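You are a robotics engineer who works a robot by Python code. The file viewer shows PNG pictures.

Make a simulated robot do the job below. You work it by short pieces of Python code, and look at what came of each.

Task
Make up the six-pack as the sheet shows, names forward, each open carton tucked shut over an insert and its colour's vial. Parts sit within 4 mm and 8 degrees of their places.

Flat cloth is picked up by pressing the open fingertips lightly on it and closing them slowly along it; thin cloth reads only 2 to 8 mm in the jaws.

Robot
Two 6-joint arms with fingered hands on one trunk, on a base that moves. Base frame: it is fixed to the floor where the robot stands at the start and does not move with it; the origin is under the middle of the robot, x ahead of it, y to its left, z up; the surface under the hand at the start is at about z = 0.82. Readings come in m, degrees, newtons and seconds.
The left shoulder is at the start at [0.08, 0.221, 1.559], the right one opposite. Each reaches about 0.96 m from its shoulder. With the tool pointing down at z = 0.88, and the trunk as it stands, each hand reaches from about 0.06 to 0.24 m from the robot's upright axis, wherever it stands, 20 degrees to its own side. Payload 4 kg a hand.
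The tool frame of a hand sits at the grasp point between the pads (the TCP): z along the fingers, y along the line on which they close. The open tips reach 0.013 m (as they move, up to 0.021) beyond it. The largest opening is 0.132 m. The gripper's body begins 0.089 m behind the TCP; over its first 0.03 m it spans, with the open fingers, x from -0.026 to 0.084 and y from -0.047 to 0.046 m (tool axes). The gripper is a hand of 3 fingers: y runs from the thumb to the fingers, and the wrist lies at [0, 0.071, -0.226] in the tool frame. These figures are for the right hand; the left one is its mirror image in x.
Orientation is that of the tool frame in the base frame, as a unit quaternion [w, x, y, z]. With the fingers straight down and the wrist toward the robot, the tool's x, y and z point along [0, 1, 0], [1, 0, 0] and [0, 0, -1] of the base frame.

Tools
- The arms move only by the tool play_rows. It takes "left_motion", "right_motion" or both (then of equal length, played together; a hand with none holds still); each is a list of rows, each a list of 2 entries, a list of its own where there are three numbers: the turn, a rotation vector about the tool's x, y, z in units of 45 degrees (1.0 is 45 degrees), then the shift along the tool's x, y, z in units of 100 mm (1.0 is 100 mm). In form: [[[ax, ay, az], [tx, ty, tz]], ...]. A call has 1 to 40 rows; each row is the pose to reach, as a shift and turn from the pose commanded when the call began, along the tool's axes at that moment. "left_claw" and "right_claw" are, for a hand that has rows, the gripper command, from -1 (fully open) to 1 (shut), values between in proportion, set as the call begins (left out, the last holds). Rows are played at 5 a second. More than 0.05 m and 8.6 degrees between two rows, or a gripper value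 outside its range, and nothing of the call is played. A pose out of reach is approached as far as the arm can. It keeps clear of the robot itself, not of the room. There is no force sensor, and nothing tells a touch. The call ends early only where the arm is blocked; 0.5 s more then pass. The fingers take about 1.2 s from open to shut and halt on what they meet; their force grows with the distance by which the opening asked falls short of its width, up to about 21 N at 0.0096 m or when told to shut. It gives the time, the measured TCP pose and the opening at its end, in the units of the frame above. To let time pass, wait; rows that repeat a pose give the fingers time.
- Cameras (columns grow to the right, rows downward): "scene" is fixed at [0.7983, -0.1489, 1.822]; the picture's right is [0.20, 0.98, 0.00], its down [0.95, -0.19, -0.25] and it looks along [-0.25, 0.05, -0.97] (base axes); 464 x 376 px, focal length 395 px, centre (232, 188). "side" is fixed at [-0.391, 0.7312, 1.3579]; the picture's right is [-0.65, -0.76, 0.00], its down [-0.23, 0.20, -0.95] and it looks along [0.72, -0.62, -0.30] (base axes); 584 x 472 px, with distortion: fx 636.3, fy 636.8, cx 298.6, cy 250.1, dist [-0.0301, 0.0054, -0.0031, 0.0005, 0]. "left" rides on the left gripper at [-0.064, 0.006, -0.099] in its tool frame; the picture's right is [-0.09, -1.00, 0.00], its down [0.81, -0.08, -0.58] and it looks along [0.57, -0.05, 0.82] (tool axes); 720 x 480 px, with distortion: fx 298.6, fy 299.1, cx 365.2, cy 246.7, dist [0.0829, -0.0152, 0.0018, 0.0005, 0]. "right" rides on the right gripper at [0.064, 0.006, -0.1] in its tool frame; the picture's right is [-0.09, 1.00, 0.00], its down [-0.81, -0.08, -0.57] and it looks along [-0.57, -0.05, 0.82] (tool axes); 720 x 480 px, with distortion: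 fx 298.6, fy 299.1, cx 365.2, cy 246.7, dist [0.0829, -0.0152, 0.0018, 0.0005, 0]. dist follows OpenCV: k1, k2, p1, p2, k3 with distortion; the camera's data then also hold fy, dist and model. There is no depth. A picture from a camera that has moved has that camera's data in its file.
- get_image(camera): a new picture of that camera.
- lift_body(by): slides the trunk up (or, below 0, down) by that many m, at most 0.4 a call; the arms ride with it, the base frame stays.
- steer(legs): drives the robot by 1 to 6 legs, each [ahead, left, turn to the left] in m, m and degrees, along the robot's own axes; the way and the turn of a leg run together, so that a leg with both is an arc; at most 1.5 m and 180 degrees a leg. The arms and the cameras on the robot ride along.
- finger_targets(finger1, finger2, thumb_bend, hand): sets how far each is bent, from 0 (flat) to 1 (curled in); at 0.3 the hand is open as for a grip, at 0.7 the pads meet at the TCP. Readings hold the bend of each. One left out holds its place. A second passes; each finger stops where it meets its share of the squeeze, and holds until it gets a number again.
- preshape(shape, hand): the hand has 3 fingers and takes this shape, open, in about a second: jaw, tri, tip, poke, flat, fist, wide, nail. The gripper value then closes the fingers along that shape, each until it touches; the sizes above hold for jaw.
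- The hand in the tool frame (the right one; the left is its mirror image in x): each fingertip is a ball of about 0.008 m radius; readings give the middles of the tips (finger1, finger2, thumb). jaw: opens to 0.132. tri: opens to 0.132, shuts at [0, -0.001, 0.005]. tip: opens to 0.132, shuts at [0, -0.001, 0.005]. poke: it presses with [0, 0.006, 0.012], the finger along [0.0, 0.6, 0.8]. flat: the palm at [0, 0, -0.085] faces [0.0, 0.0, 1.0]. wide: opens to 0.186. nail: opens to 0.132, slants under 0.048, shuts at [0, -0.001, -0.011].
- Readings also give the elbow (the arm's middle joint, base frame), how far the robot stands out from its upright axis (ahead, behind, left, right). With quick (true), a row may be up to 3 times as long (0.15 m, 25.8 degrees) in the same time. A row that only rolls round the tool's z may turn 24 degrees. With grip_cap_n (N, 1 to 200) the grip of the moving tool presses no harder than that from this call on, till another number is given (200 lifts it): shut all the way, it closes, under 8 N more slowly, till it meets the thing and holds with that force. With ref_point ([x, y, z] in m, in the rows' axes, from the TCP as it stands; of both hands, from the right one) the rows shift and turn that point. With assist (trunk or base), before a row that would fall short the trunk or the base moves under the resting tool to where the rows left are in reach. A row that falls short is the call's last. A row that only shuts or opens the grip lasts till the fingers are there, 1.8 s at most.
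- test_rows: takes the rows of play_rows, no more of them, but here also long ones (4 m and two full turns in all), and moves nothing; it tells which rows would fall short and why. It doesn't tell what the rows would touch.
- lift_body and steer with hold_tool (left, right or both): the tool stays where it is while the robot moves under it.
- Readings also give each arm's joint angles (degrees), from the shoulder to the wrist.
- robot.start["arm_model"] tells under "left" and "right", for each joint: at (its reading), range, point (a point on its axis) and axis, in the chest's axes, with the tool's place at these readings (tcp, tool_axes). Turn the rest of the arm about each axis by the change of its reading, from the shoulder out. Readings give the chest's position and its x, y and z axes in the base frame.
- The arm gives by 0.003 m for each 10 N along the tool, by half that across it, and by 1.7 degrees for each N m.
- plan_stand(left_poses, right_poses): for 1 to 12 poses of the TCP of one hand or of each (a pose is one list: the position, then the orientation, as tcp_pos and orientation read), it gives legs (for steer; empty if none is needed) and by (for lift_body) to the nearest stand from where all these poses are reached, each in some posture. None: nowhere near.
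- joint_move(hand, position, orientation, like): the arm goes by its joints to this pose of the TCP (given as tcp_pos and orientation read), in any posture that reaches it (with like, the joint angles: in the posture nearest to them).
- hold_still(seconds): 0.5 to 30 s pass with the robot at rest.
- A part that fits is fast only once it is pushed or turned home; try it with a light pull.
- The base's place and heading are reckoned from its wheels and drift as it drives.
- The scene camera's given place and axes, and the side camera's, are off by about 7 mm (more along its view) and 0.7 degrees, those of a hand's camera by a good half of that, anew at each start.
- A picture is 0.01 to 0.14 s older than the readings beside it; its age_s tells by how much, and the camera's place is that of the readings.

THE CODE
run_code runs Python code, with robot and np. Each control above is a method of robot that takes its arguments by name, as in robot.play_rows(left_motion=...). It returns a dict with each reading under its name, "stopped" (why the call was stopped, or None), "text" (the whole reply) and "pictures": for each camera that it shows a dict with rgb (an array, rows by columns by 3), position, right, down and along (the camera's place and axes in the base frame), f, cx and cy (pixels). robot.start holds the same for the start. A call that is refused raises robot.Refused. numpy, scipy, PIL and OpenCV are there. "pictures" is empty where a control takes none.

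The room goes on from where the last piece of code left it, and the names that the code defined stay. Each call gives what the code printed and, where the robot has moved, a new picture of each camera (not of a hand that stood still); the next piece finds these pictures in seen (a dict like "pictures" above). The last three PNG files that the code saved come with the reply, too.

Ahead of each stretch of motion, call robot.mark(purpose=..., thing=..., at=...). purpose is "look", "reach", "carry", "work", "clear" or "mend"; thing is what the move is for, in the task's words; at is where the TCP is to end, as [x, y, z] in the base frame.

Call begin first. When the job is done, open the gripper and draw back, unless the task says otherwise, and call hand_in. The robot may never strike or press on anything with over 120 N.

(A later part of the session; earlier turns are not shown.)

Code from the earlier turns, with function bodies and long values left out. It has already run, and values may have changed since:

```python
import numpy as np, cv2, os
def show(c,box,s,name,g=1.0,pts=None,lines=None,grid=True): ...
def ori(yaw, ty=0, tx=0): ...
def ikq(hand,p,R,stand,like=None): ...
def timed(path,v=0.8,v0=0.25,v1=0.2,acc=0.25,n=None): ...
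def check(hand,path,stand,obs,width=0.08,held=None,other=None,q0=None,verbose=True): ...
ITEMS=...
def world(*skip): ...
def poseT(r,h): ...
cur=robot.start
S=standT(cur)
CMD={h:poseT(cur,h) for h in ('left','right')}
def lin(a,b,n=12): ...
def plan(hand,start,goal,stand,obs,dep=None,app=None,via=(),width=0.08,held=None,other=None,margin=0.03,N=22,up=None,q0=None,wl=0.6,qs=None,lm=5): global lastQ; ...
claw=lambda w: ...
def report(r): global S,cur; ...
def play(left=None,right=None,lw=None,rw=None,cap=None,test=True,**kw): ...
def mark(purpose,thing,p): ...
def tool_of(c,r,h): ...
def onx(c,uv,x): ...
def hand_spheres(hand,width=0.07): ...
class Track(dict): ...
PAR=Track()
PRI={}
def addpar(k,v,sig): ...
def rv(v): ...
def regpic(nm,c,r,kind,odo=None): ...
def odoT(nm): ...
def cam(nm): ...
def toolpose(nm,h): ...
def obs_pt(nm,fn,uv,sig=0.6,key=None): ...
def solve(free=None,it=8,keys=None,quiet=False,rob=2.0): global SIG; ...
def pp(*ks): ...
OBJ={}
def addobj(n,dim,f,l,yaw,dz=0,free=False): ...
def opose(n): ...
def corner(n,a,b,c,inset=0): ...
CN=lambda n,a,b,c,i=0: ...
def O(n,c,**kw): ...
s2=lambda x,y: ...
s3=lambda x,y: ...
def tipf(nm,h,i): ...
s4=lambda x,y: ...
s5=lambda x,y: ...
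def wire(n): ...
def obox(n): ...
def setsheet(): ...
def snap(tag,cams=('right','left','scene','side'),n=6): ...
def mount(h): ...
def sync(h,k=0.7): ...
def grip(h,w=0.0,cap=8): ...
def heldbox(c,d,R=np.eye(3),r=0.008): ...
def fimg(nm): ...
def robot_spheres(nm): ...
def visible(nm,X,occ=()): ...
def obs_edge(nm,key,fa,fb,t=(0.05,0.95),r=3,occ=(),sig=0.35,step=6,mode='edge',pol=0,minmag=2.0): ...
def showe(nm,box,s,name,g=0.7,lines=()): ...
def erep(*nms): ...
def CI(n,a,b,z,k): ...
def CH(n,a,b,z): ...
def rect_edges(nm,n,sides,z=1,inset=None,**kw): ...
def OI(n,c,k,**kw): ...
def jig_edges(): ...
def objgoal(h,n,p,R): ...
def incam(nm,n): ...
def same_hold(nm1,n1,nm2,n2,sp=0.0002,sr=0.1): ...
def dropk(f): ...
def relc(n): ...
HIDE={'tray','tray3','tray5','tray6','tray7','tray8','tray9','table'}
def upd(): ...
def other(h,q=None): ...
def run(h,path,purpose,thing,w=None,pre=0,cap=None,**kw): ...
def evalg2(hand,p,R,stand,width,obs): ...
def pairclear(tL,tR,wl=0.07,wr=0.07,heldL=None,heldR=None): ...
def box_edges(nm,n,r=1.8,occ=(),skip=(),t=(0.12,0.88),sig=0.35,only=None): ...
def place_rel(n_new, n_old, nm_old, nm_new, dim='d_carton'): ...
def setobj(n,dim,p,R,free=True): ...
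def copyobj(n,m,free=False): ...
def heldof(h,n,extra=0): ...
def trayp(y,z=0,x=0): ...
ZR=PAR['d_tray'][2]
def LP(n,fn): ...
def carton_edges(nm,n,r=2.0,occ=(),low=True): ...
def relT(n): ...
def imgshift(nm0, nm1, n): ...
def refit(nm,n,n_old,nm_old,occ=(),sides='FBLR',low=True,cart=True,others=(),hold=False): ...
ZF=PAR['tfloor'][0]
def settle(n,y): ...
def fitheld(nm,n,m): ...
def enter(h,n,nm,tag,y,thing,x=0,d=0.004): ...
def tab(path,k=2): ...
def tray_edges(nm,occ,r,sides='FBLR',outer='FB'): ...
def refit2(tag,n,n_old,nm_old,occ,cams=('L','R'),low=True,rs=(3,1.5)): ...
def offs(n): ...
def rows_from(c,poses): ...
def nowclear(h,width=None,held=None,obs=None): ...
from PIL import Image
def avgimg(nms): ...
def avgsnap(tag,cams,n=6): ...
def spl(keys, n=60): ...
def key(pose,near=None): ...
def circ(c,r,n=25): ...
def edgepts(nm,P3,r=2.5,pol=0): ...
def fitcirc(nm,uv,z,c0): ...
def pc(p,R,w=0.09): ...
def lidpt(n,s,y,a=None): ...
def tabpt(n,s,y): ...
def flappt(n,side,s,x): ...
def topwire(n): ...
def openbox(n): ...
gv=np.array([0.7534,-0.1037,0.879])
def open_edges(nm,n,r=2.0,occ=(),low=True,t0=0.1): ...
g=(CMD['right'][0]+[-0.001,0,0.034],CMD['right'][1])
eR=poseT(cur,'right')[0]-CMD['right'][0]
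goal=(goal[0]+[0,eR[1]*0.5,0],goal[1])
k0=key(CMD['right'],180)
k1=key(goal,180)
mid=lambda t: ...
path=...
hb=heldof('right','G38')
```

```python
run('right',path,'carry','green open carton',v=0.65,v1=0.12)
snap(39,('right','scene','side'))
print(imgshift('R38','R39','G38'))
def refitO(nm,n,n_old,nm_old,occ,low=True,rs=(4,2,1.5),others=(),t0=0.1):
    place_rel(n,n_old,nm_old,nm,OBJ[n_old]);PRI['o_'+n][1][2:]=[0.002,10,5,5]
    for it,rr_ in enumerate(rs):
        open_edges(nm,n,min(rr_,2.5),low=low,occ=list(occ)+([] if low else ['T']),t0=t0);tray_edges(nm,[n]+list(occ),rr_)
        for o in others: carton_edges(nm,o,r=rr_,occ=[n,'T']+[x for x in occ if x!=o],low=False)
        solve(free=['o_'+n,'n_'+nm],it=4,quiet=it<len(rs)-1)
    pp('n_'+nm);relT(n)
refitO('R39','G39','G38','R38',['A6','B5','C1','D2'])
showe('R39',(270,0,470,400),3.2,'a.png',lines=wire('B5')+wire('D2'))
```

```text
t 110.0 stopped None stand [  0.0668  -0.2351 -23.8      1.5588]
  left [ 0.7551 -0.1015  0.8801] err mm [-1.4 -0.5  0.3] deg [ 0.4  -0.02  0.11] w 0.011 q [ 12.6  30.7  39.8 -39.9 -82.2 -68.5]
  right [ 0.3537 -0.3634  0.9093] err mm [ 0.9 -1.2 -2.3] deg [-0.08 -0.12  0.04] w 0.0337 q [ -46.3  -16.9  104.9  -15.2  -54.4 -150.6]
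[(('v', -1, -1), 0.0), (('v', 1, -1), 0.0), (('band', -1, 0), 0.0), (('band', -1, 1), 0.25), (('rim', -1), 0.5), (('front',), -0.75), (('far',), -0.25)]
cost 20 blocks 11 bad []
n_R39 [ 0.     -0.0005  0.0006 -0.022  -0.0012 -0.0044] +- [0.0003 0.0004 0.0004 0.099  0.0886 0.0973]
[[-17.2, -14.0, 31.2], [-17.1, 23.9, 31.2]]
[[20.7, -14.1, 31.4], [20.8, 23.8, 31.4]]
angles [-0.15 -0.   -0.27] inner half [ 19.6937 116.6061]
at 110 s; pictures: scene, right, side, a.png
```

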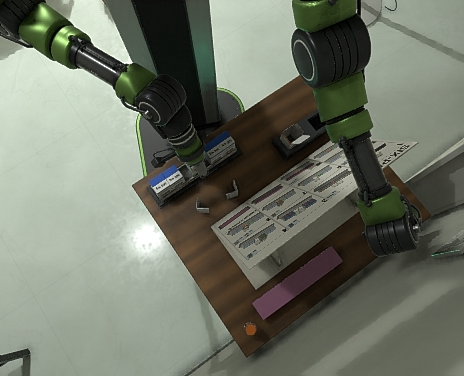

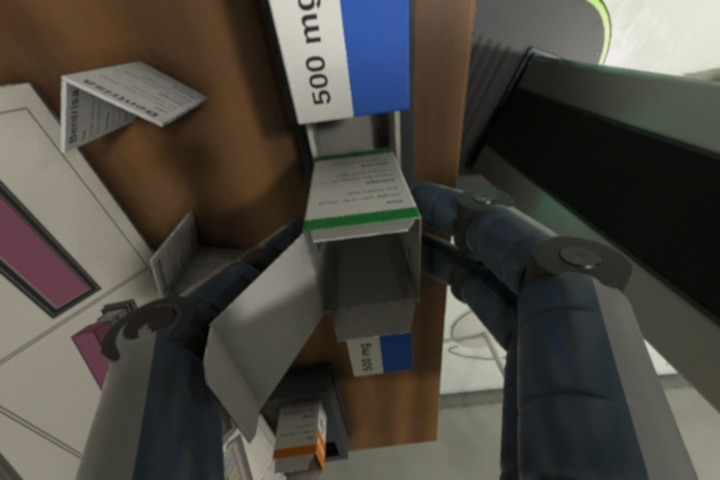

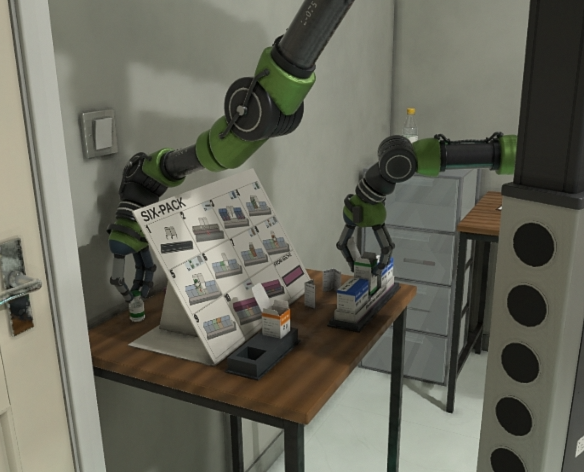

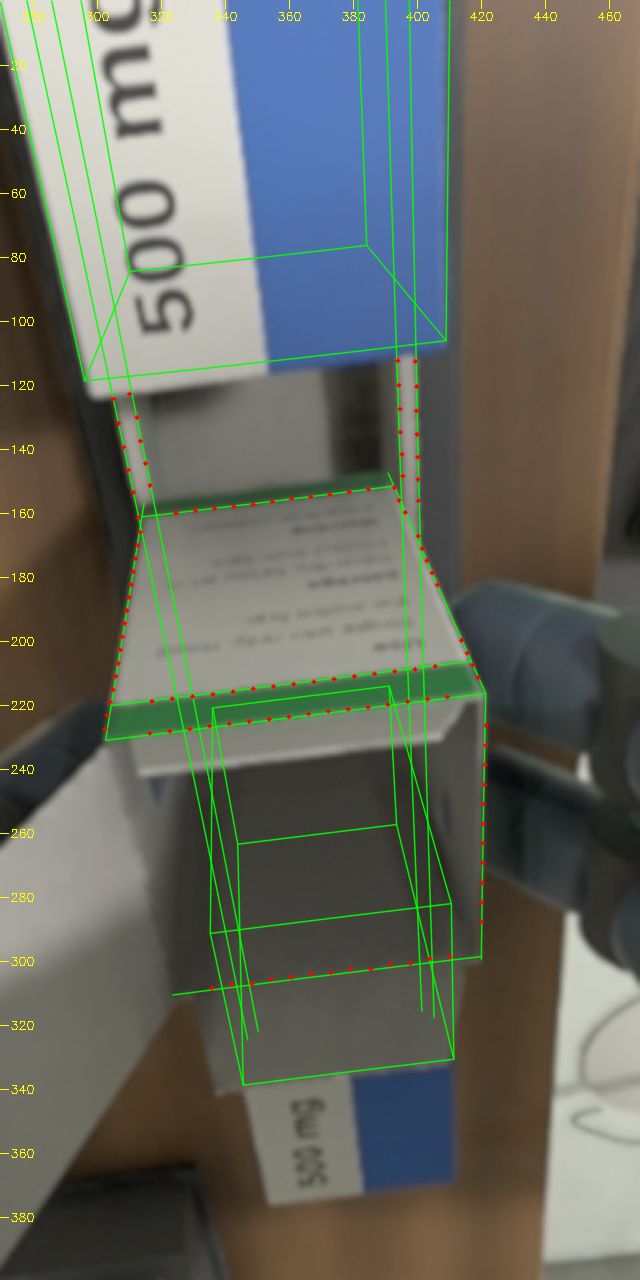

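```python
g=objgoal('right','G39',*trayp(0.008,ZR+0.0028,0.0))
play(right=lin(CMD['right'],g,3)[1:])
snap(40,('right','left'))
refitO('R40','G40','G39','R39',['A6','B5','C1','D2'])
show(cam('L40'),(280,130,490,300),5,'a.png',0.7,lines=[circ(gv,0.0111),circ([gv[0],gv[1],0.821],0.0145)]);print(cur['left_fingertips'])
```

```text
t 110.7 stopped None stand [  0.0668  -0.2351 -23.8      1.5588]
  left [ 0.7551 -0.1016  0.8801] err mm [-1.4 -0.6  0.3] deg [ 0.4  -0.02  0.11] w 0.011 q [ 12.6  30.7  39.8 -39.9 -82.2 -68.5]
  right [ 0.3542 -0.3611  0.9084] err mm [ 2.9 -2.2 -2. ] deg [-0.04 -0.32 -0.12] w 0.0337 q [ -47.1  -16.9  104.8  -15.8  -54.5 -149.7]
cost 20 blocks 11 bad []
n_R40 [-0.0004 -0.0003  0.0004 -0.0097  0.0383  0.0111] +- [0.0002 0.0004 0.0004 0.099  0.0887 0.0968]
[[-19.0, -11.2, 30.8], [-18.9, 26.7, 30.9]]
[[18.9, -11.2, 30.8], [19.0, 26.7, 30.9]]
angles [-0.05  0.1  -0.03] inner half [ 19.6937 116.6061]
[[-0.0122, 0.0167, 0.0054], [0.0116, 0.0145, 0.0052], [0.0007, -0.0135, 0.0054]]
at 111 s; pictures: scene, side, a.png
```

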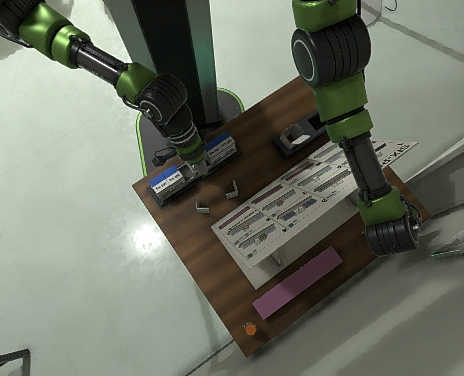

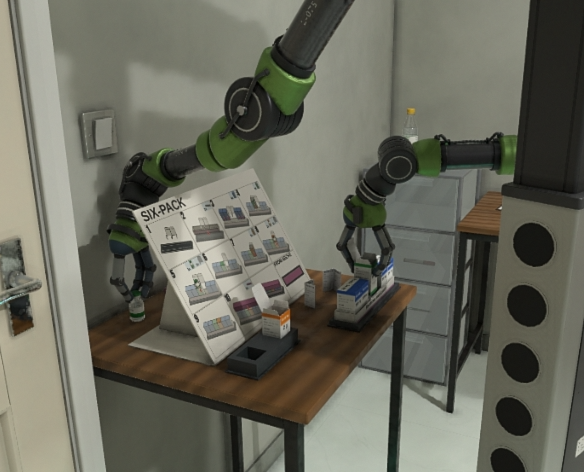

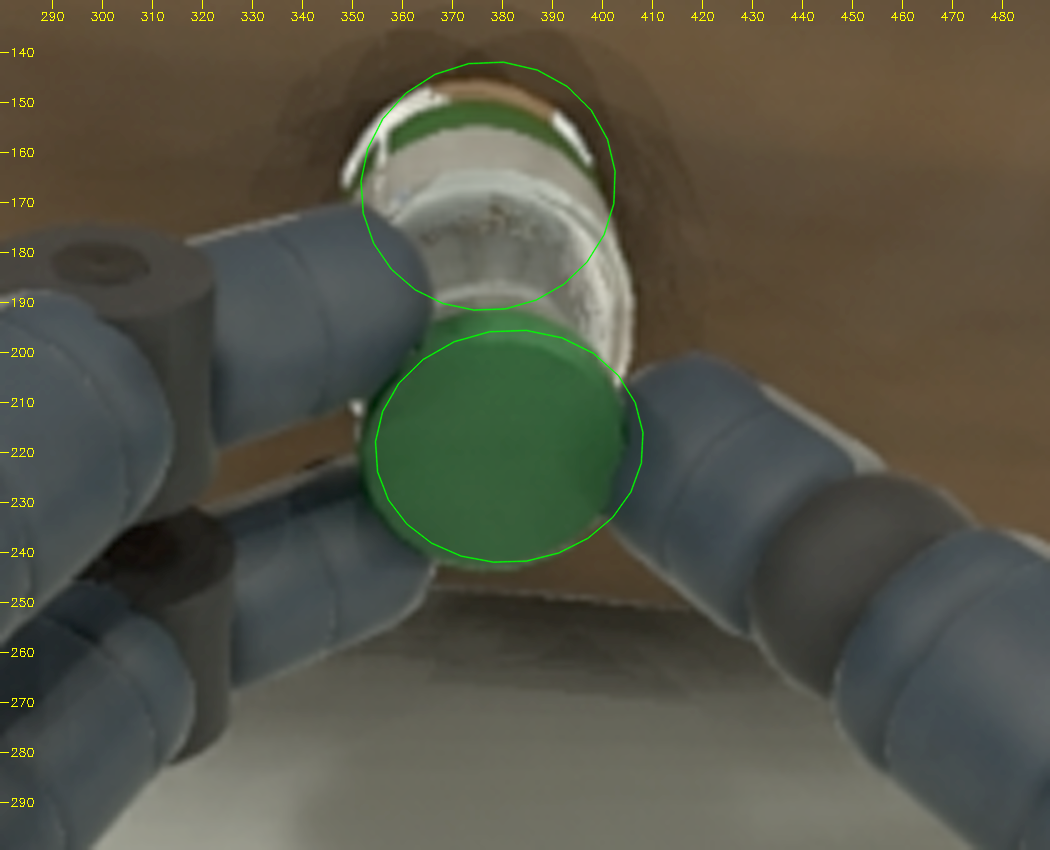

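```python
g2=objgoal('right','G40',*trayp(0.009,ZR-0.004,0.0))
play(right=lin(CMD['right'],g2,4)[1:])
snap(41,('right',));print(imgshift('R40','R41','G40'))
refitO('R41','G41','G40','R40',['A6','B5','C1','D2'],low=False,t0=0.3)
```

```text
t 111.7 stopped None stand [  0.0668  -0.2351 -23.8      1.5588]
  left [ 0.7552 -0.1016  0.8801] err mm [-1.3 -0.6  0.3] deg [ 0.4  -0.02  0.11] w 0.011 q [ 12.6  30.7  39.8 -39.9 -82.2 -68.5]
  right [ 0.3532 -0.3594  0.9016] err mm [ 2.  -1.9 -1.2] deg [ 0.12 -0.29 -0.16] w 0.0337 q [ -47.3  -16.5  103.2  -16.1  -53.5 -149. ]
[(('v', -1, -1), 0.25), (('v', 1, -1), 0.0), (('band', -1, 0), 0.0), (('band', -1, 1), 0.0), (('rim', -1), 0.0), (('front',), 0.0), (('far',), 0.0)]
cost 20 blocks 10 bad []
n_R41 [-0.0008 -0.0005  0.0008 -0.0164  0.0753  0.0275] +- [0.0002 0.0004 0.0004 0.099  0.089  0.0962]
[[-18.1, -9.3, 23.4], [-18.0, 28.6, 23.3]]
[[19.8, -9.4, 23.6], [19.9, 28.5, 23.4]]
angles [-0.14 -0.27 -0.29] inner half [ 19.6937 116.6061]
at 112 s; pictures: scene, right, side
```

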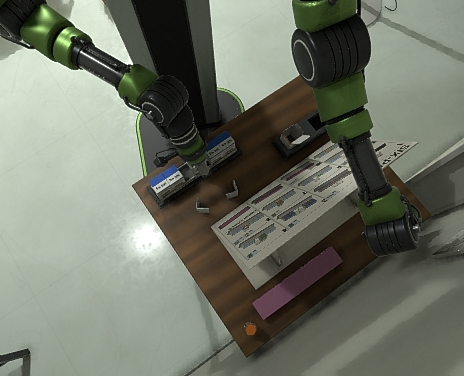

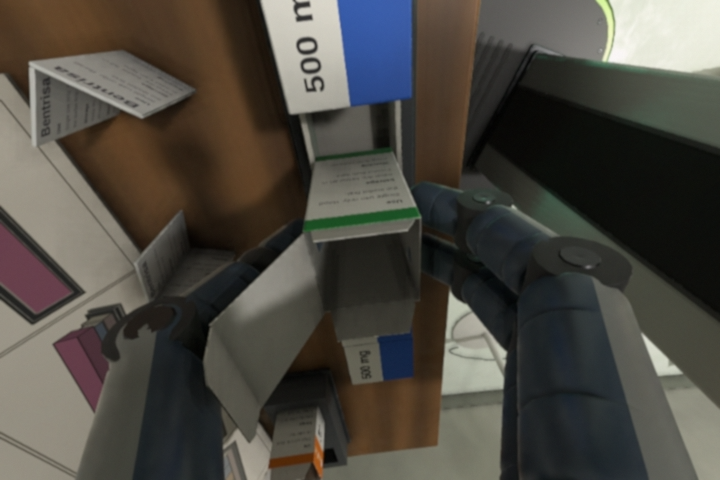

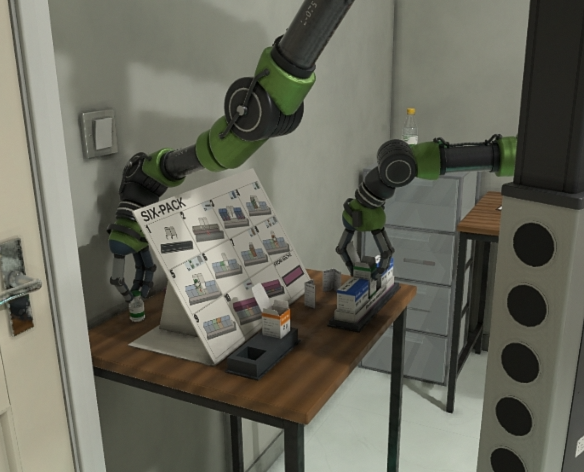

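```python
PAR['o_T'][1]+=0.0014;PRI['o_T'][0][1]+=0.0014
for n,y in (('C1',0.0977),('D2',0.0597),('B5',-0.0597),('A6',-0.0977)): settle(n,y)
upd()
for n in ('C1m','B5m','A6m'): ITEMS.pop(n,None)
g1=objgoal('right','G41',*trayp(0.015,ZF+0.008,0.0002));g2=objgoal('right','G41',*trayp(0.0203,ZF+0.001,0.0002));g3=objgoal('right','G41',*trayp(0.0208,ZF+0.0003,0.0002))
mark('carry','green open carton',g3[0])
play(right=lin(CMD['right'],g1,4)[1:]+lin(g1,g2,3)[1:]+[g3])
snap(42,('right','side'));print(imgshift('R41','R42','G41'))
refitO('R42','G42','G41','R41',['A6','B5','C1','D2'],low=False,t0=0.5)
showe('R42',(270,0,470,420),3,'a.png',lines=wire('B5')+wire('C1'))
```

```text
t 113.1 stopped None stand [  0.0668  -0.2351 -23.8      1.5588]
  left [ 0.7551 -0.1015  0.8801] err mm [-1.4 -0.5  0.3] deg [ 0.4  -0.02  0.11] w 0.011 q [ 12.6  30.7  39.9 -39.9 -82.2 -68.5]
  right [ 0.3535 -0.3459  0.8812] err mm [ 2.7 -0.8 -1.5] deg [ 0.17 -0.08  0.26] w 0.0337 q [ -49.3  -15.1   98.8  -17.2  -51.3 -146.4]
[(('v', -1, -1), 0.0), (('v', 1, -1), -0.25), (('band', -1, 1), 0.0), (('rim', -1), -0.25), (('front',), 0.0), (('far',), 0.0)]
cost 26 blocks 10 bad []
n_R42 [-0.0007  0.0004 -0.0004  0.0214  0.0785 -0.0012] +- [0.0002 0.0004 0.0003 0.099  0.0897 0.093 ]
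[[-18.9, 1.0, 3.5], [-19.2, 38.9, 3.4]]
[[19.0, 1.3, 3.3], [18.7, 39.2, 3.3]]
angles [ 0.45 -0.05  0.25] inner half [ 19.6937 116.6061]
at 113 s; pictures: scene, right, side, a.png
```

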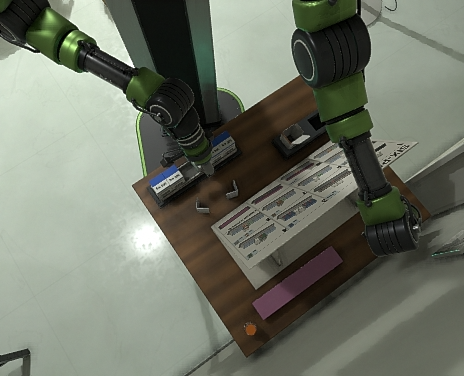

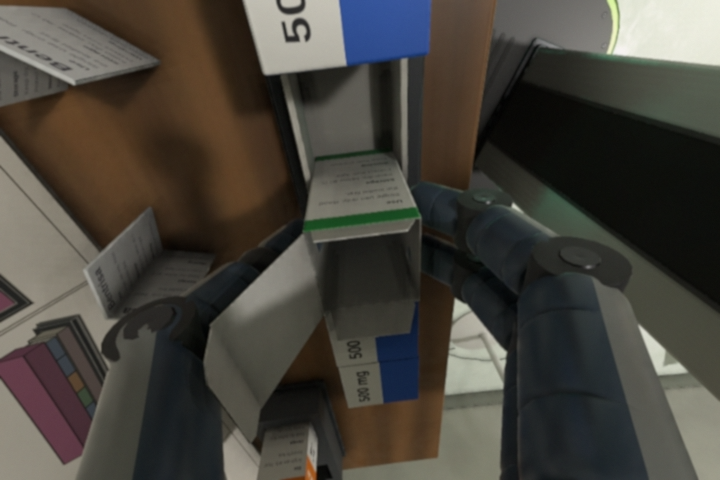

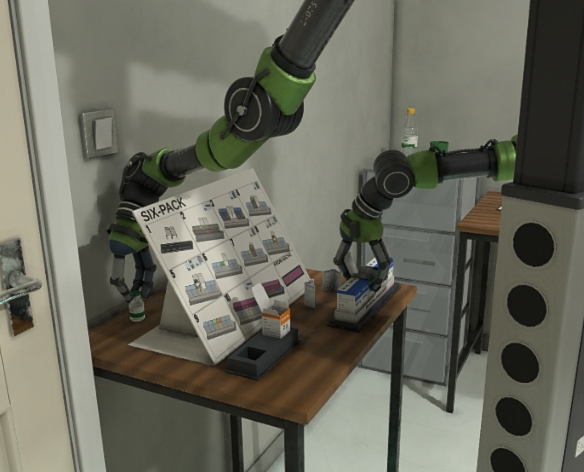

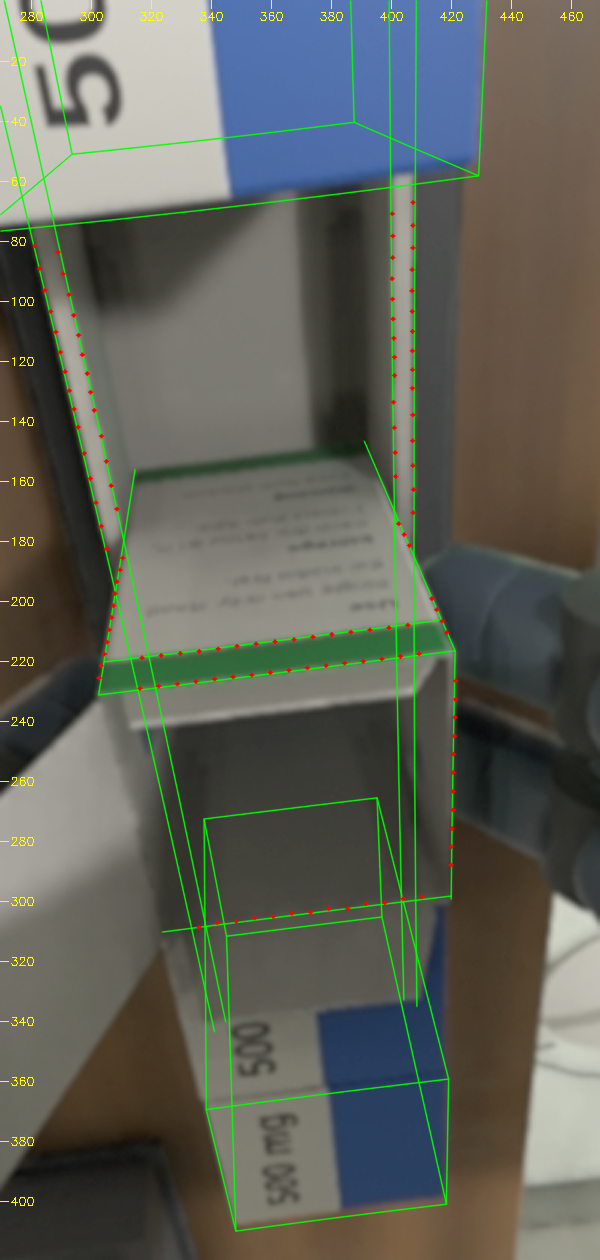

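```python
mark('clear','green open carton',CMD['right'][0]+[0.008,0,0.06])
grip('right',0.085,6)
snap(43,('right','side','scene'))
p_,R_=trayp(0.0205,ZF);setobj('G3','d_open',p_,R_,False);PRI['o_G3'][1][:4]=[0.001,0.002,1e-8,1.5];addpar('a_G3',[116,5,112,105],30)
for rr_ in (5,2,1.5):
    open_edges('R43','G3',rr_,low=False,occ=['T'],t0=0.5);tray_edges('R43',['G3','A6','B5','C1','D2'],rr_);solve(free=['o_G3','n_R43'],quiet=rr_>1.6)
print(offs('G3')*1000,PAR['o_G3'])
showe('R43',(130,120,470,470),3.3,'a.png',lines=topwire('G3'))
```

```text
t 114.5 stopped None stand [  0.0668  -0.2351 -23.8      1.5588]
  left [ 0.7551 -0.1015  0.8801] err mm [-1.4 -0.5  0.3] deg [ 0.4  -0.02  0.11] w 0.011 q [ 12.6  30.7  39.8 -39.9 -82.2 -68.5]
  right [ 0.3534 -0.3461  0.8811] err mm [ 2.5 -1.1 -1.6] deg [0.37 0.05 0.2 ] w 0.0848 q [ -49.2  -15.1   98.8  -17.1  -51.3 -146.4]
cost 33 blocks 10 bad []
[-0.5782 19.7865  3.0446] [ 0.3513 -0.3449  0.0083  0.077   0.      0.    ]
at 115 s; pictures: scene, right, side, a.png
```

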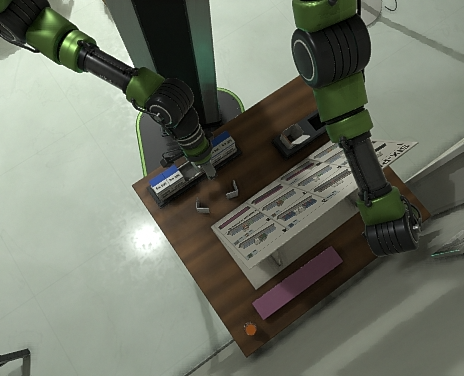

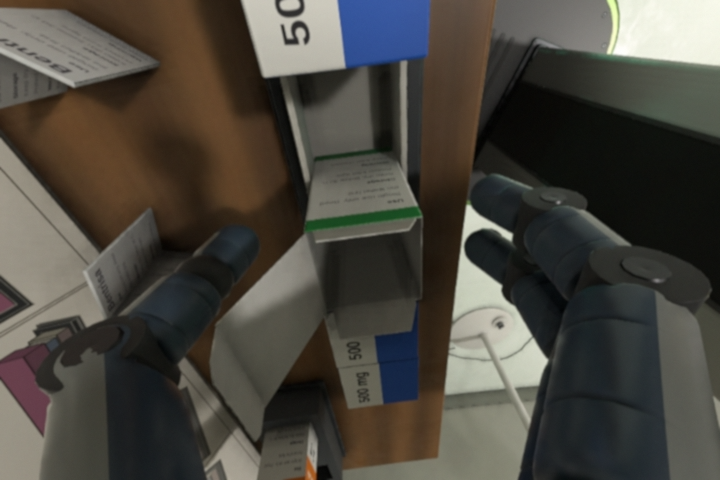

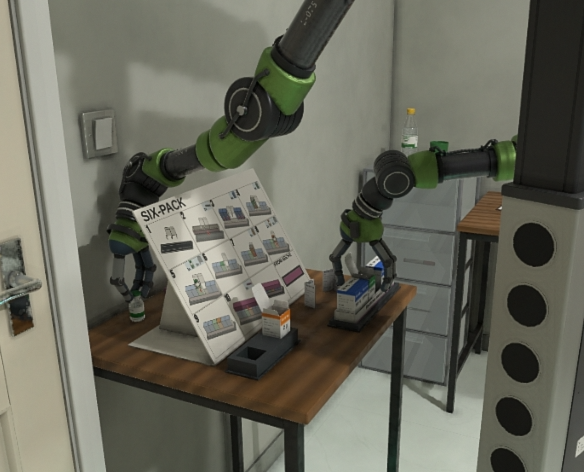

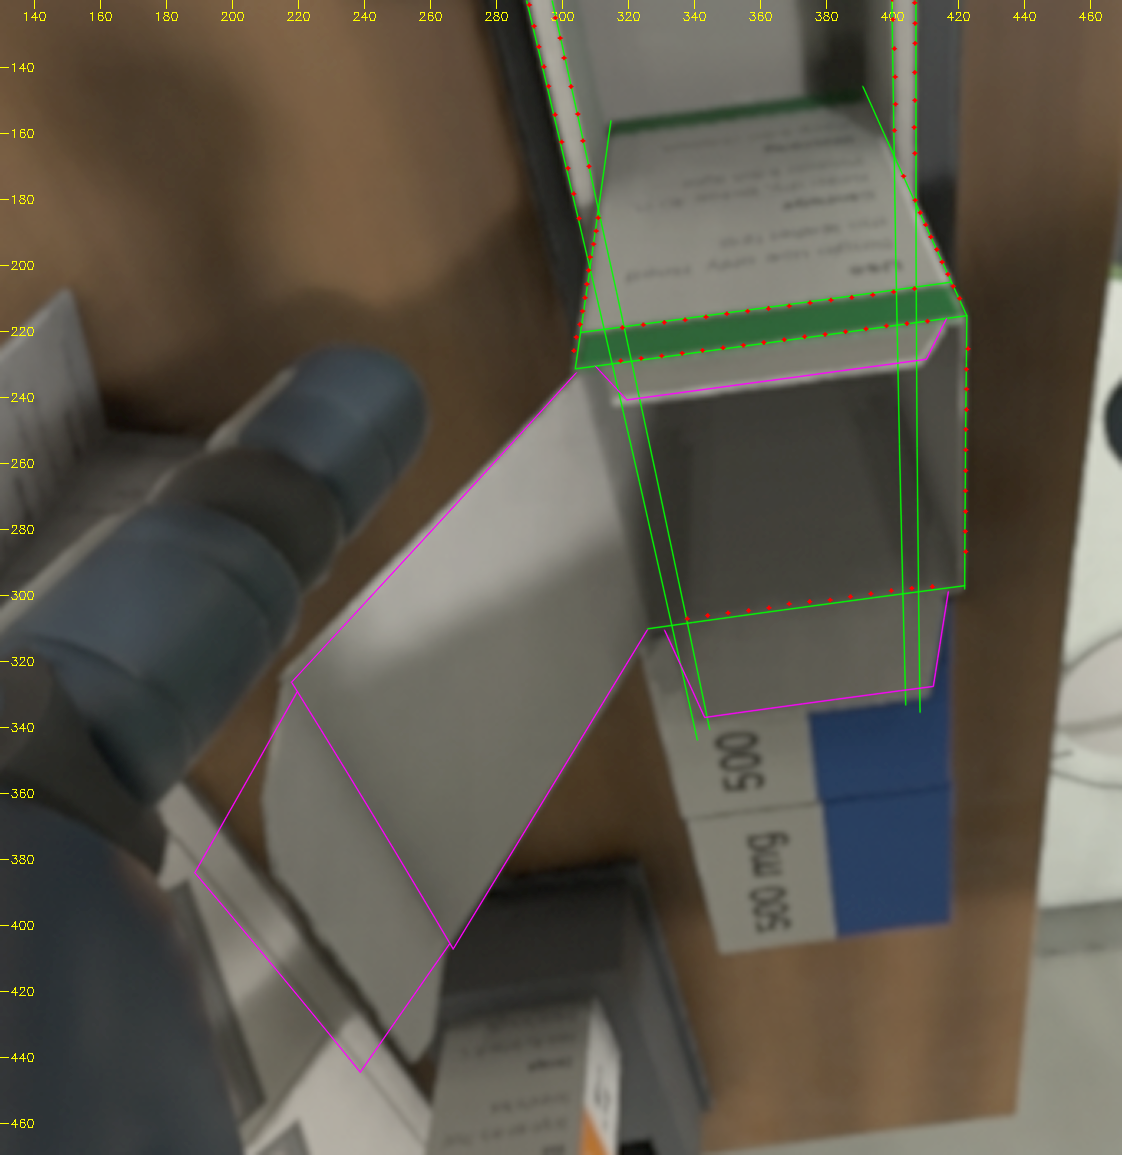

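```python
a=show(cam('L32'),(520,185,650,315),5,None,0.7);b=show(cam('L30'),(510,160,640,290),5,None,0.7)
c_=show(cam('R43'),(70,195,200,325),5,None,0.7);d_=show(cam('R39'),(135,195,265,325),5,None,0.7)
Image.fromarray(np.vstack([np.hstack([a,b]),np.hstack([c_,d_])])).save('a.png')
a=show(cam('L32'),(450,300,580,430),5,None,0.7);b=show(cam('L30'),(440,270,570,400),5,None,0.7)
c_=show(cam('R39'),(50,40,212.5,170),4,None,0.7);d_=show(cam('R41'),(20,30,200,160),4,None,0.7)
im=np.zeros((1170,1400,3),np.uint8);im[:650,:650]=a;im[:650,650:1300]=b;im[650:,:c_.shape[1]]=c_;im[650:,660:660+d_.shape[1]]=d_
Image.fromarray(im).save('b.png')
```

```text
at 115 s; pictures: a.png, b.png
```

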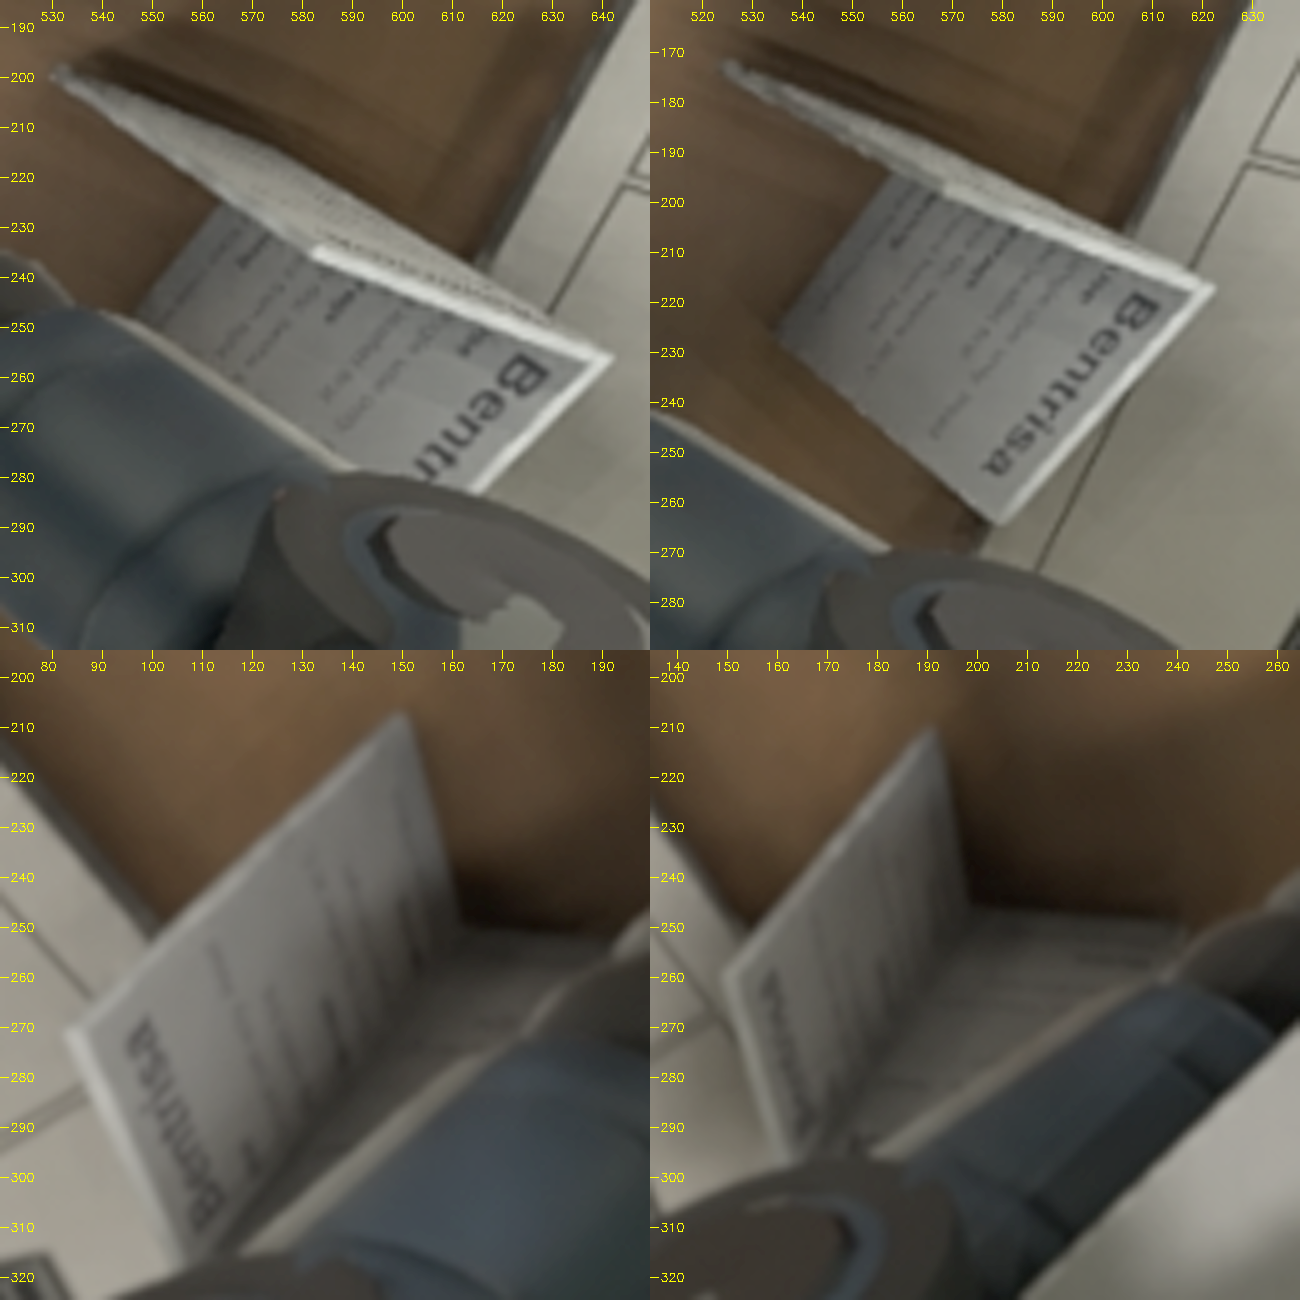

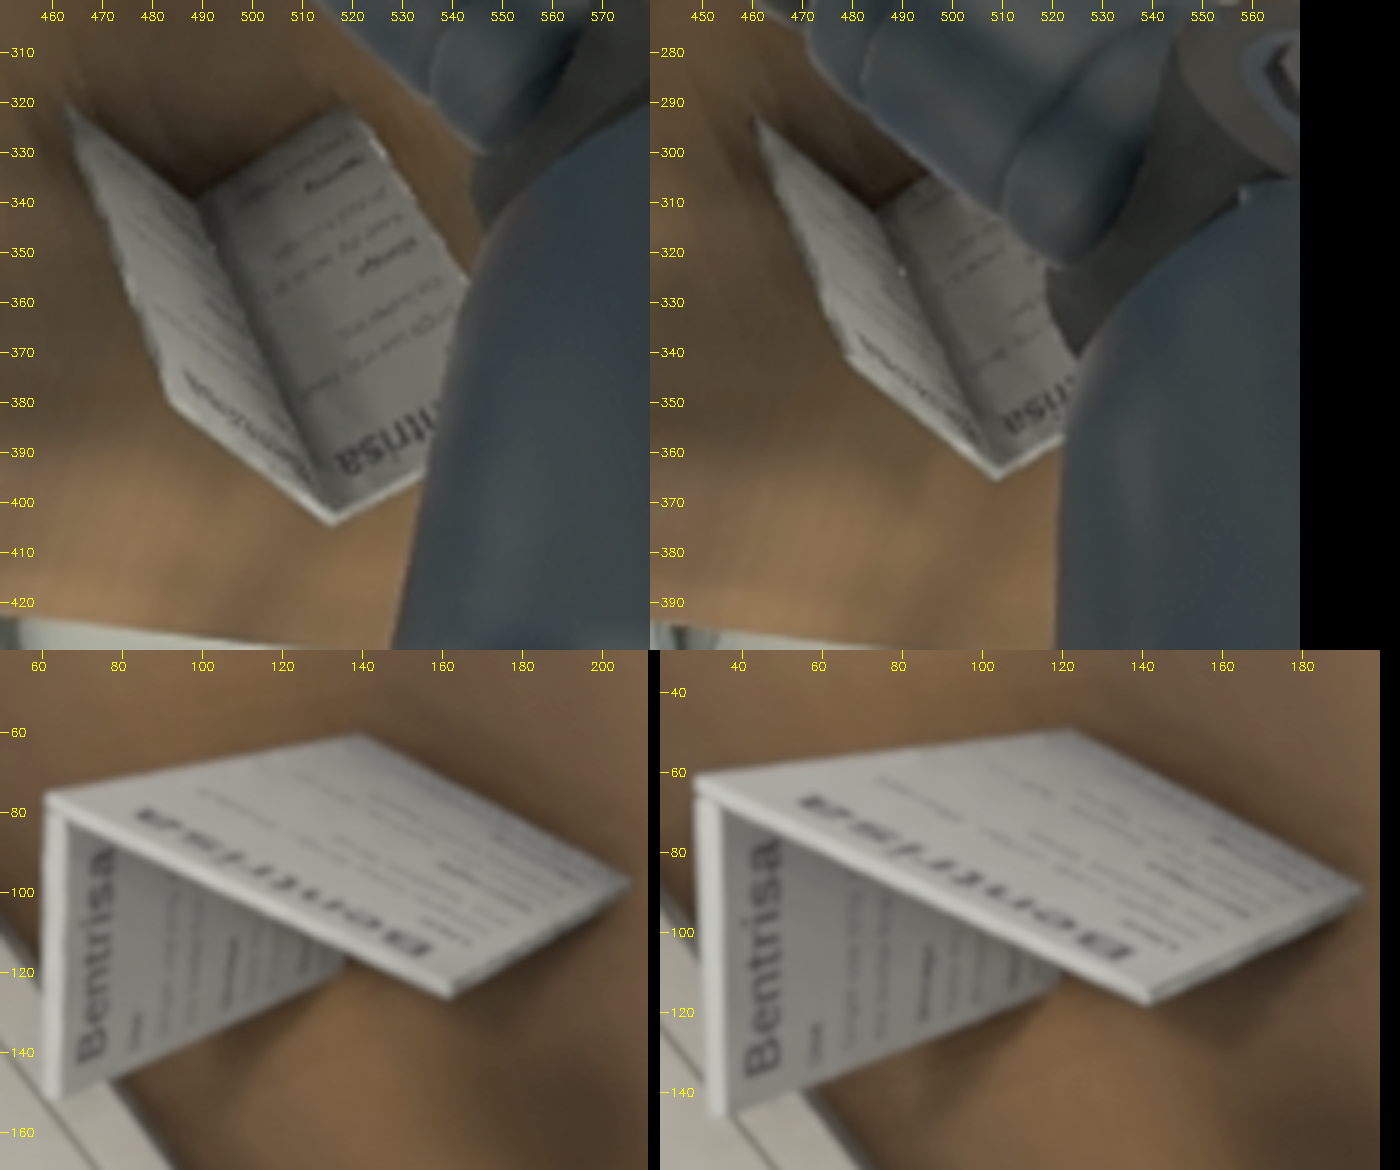

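```python
addpar('d_ins',[0.03,0.03,0.053,0.0015],[0.003,0.003,0.004,0.0005])
addobj('I1','d_ins',0.462,-0.328,-12);addobj('I2','d_ins',0.449,-0.4235,-126);HIDE|={'I1','I2'}
def ipt(n,k,z,s=0):
    # k: 'F' fold, 'L' left wing's tip, 'B' back wing's tip; s: 0 outer face .. 1 inner face
    p,R=opose(n);w1,w2,h,t=PAR['d_ins'];x={'F':(s*t,s*t),'L':(w1,s*t),'B':(s*t,w2)}[k];return p+R@np.array([-x[0],-x[1],z*h])
def OI(n,k,z,s,sig=0.8,**kw):
    for nm,uv in kw.items(): obs_pt(nm,lambda:ipt(n,k,z,s),uv,sig,key=(nm,n,k,z,s))
def iwire(n):
    W=[[ipt(n,'F',z,0),ipt(n,'L',z,0),ipt(n,'L',z,1),ipt(n,'F',z,1),ipt(n,'B',z,1),ipt(n,'B',z,0),ipt(n,'F',z,0)] for z in (0,1)]
    return W+[[ipt(n,k,0,s),ipt(n,k,1,s)] for k in 'FLB' for s in (0,1)]
OI('I1','F',1,0,L32=(642.3,256),L30=(622.8,216.8));OI('I1','L',1,0,L32=(583,233.8));OI('I1','L',1,1,L32=(581.5,236.8));OI('I1','L',0,.5,L32=(530,199),L30=(524.5,173));OI('I1','L',1,.5,L30=(568.3,197.6))
OI('I1','B',1,0,L30=(580,264.5),R43=(82.7,270.3),R39=(149,259.3));OI('I1','B',0,1,L30=(535,225),R43=(151,207),R39=(192,209.7));OI('I1','F',0,1,R43=(162,249.5),R39=(199,245));OI('I1','L',0,1,R39=(242,248))
OI('I2','F',1,0,L32=(515.8,404.8),L30=(508.8,365.8),R39=(60.5,75.5),R41=(28,61.5));OI('I2','F',0,0,R39=(139.5,60.3),R41=(122.5,49));OI('I2','F',0,1,L32=(488.3,339.3),L30=(484.8,311.3))
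OI('I2','B',1,0,L32=(483.5,380),L30=(479.5,342.5),R39=(162,123.3),R41=(142,114.5));OI('I2','B',1,1,R39=(161.3,127));OI('I2','B',0,0,R39=(207,96.5),R41=(195.5,88.7));OI('I2','B',0,.5,L32=(462.5,320),L30=(460.5,293))
OI('I2','L',1,0,R39=(60.5,152),R41=(31.5,146));OI('I2','L',1,1,R39=(65.5,152));OI('I2','L',0,1,L32=(517.3,321))
solve(free=['o_I1','o_I2','d_ins','n_L30','n_L32','n_R39','n_R41','n_R43']);pp('o_I1','o_I2','d_ins')
a=show(cam('L30'),(440,160,640,380),4,None,0.7,lines=iwire('I1')+iwire('I2'));b=show(cam('R39'),(50,40,250,320),3.2,None,0.7,lines=iwire('I1')+iwire('I2'))
im=np.zeros((900,1440,3),np.uint8);im[:a.shape[0],:a.shape[1]]=a;im[:b.shape[0],800:800+b.shape[1]]=b;Image.fromarray(im).save('a.png')
```

```text
cost 189 blocks 95 bad []
o_I1 [  0.4738  -0.3142   0.     -16.8932   0.       0.    ] +- [0.0002 0.0002 0.     0.3815 0.     0.    ]
o_I2 [   0.4499   -0.4238    0.     -126.4758    0.        0.    ] +- [0.0002 0.0001 0.     0.2686 0.     0.    ]
d_ins [0.0301 0.0302 0.0515 0.0016] +- [0.0002 0.0001 0.0002 0.0001]
at 115 s; pictures: a.png
```

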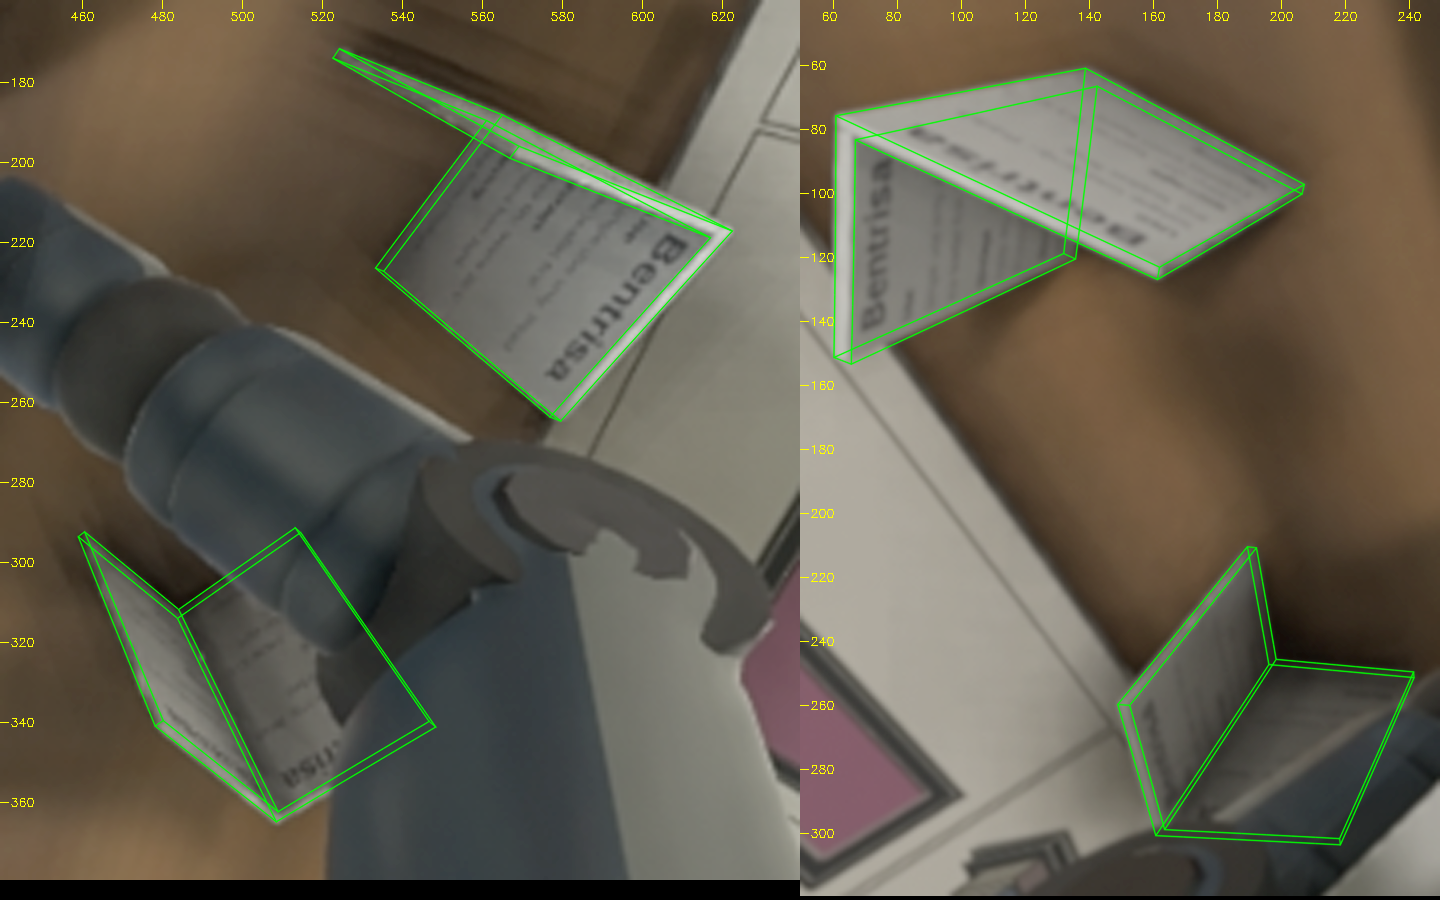

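```python
def insbox(n):
    p,R=opose(n);w1,w2,h,t=PAR['d_ins']
    return {n+'L':(p+R@[-w1/2,-t/2,h/2],np.array([w1,t,h])/2,R),n+'B':(p+R@[-t/2,-w2/2,h/2],np.array([t,w2,h])/2,R)}
ITEMS.pop('i1');ITEMS.pop('i2');ITEMS.update(insbox('I1'));ITEMS.update(insbox('I2'))
PAR['a_G3'][:]=[117,27,108,104];HIDE.add('G3');ITEMS.update(openbox('G3'))
def insgrasp(n,dz=0):
    p,R=opose(n);return p+R@[-0.0153,-0.0008,PAR['d_ins'][2]-0.0005+dz],ori(PAR['o_'+n][3]+90)
gI=insgrasp('I1');print(gI[0],evalg2('right',*gI,S,0.025,world('I1L')))
pd=opose('G3')[0]+[0.0183-0.0015-0.0153,0.0183-0.0015,0.0668+0.024]
print(pd,evalg2('right',pd,ori(89.5),S,0.002,world()),pc(pd,ori(89.5)),pc(pd+[0,0,0.04],ori(89.5)),pc(*gI),pc(gI[0]+[0,0,0.09],gI[1]))
k0=key(CMD['right'],180);print(np.round(k0,3))
path=spl([k0,[k0[0]+0.008,k0[1],0.915,178,-1.5,-3],[k0[0]+0.016,k0[1]+0.002,0.953,174,-1,-2],[0.405,-0.335,0.962,135,0,0],[0.447,-0.317,0.935,90,0,0],[gI[0][0],gI[0][1],0.895,73.1,0,0]])
check('right',path,S,world(),0.085,other=other('right'));print(len(timed(path,v=0.9)))
```

```text
[ 0.4589 -0.3106  0.8718] (np.float64(0.005652267915044451), {'sheet': (0.029, 19), 'I1B': (0.006, 24)}, array([ -52.,   19.,   57.,  -28., -105.,  -45.]))
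[ 0.3528 -0.3281  0.92  ] (np.float64(-0.0006999999999999663), {'C1': (0.028, 18), 'D2': (0.01, 14), 'G3_body': (0.01, 24), 'G3_flaps': (-0.001, 24), 'G3_lid': (0.006, 19)}, array([ -59.,   -2.,   92.,  -34., -112.,  -61.])) 0.09315111433866721 0.07377908654906987 0.06292374585706301 0.02530100759523591
[  0.351  -0.345   0.883 178.856  -1.907  -4.197]
right len 13.2 qmin [ -55.  -16.   63.  -40. -110. -146.] qmax [-49.  18. 111. -18. -52. -48.] near {'sheet': (0.034, 59, 19), 'T': (0.026, 0, 24), 'D2': (0.021, 2, 19), 'I1B': (0.023, 59, 24), 'G3_body': (0.019, 2, 19), 'G3_flaps': (0.018, 3, 19), 'G3_lid': (0.002, 0, 21)}
18
at 115 s; pictures: none, as the robot has not moved
```

```python
TYI=-7
def insgrasp(n,dz=0,ty=TYI):
    p,R=opose(n);return p+R@[-0.0153,-0.0008,PAR['d_ins'][2]-0.001+dz],ori(PAR['o_'+n][3]+90,ty)
gI=insgrasp('I1')
for dz in (0,0.03,0.045): print(ikq('right',pd+[0,0,dz],ori(89.5,TYI),S).round(0),ikq('right',gI[0]+[0,0,dz*2],gI[1],S).round(0))
path=spl([k0,[k0[0]+0.009,k0[1],0.91,178,-1.5,-3],[k0[0]+0.017,k0[1]+0.002,0.953,174,-1,-2],[0.405,-0.335,0.962,135,-3,0],[0.445,-0.317,0.935,90,-6,0],[gI[0][0]-0.003,gI[0][1]+0.001,0.895,73.1,TYI,0]])
check('right',path,S,world(),0.085,other=other('right'))
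run('right',path,'reach','insert',v=0.9,v0=0.2,v1=0.2)
snap(44,('right','side','scene'))
show(cam('R44'),(200,100,520,400),3.5,'a.png',0.7,lines=iwire('I1'))
```

```text
[ -62.   -5.   95.  -36. -109.  -56.] [ -54.   16.   62.  -31. -103.  -40.]
[ -62.   -6.  101.  -37. -113.  -59.] [ -54.   13.   75.  -33. -113.  -47.]
[ -62.   -6.  103.  -38. -115.  -60.] [ -54.   13.   81.  -34. -117.  -50.]
right len 13.3 qmin [ -55.  -16.   68.  -40. -108. -146.] qmax [-49.  14. 111. -18. -52. -43.] near {'T': (0.026, 0, 24), 'D2': (0.019, 2, 19), 'I1B': (0.024, 59, 24), 'G3_body': (0.017, 2, 19), 'G3_flaps': (0.016, 3, 19), 'G3_lid': (0.002, 0, 21)}
t 118.6 stopped None stand [  0.0668  -0.2351 -23.8      1.5598]
  left [ 0.7553 -0.1013  0.8799] err mm [-1.2 -0.3  0.1] deg [0.31 0.12 0.  ] w 0.0117 q [ 12.5  30.6  40.2 -39.9 -82.3 -68.6]
  right [ 0.458  -0.3092  0.8937] err mm [ 2.1  0.4 -1.3] deg [0.07 0.09 0.01] w 0.0847 q [ -54.5   14.9   66.8  -31.8 -107.1  -42.6]
at 119 s; pictures: scene, right, side, a.png
```

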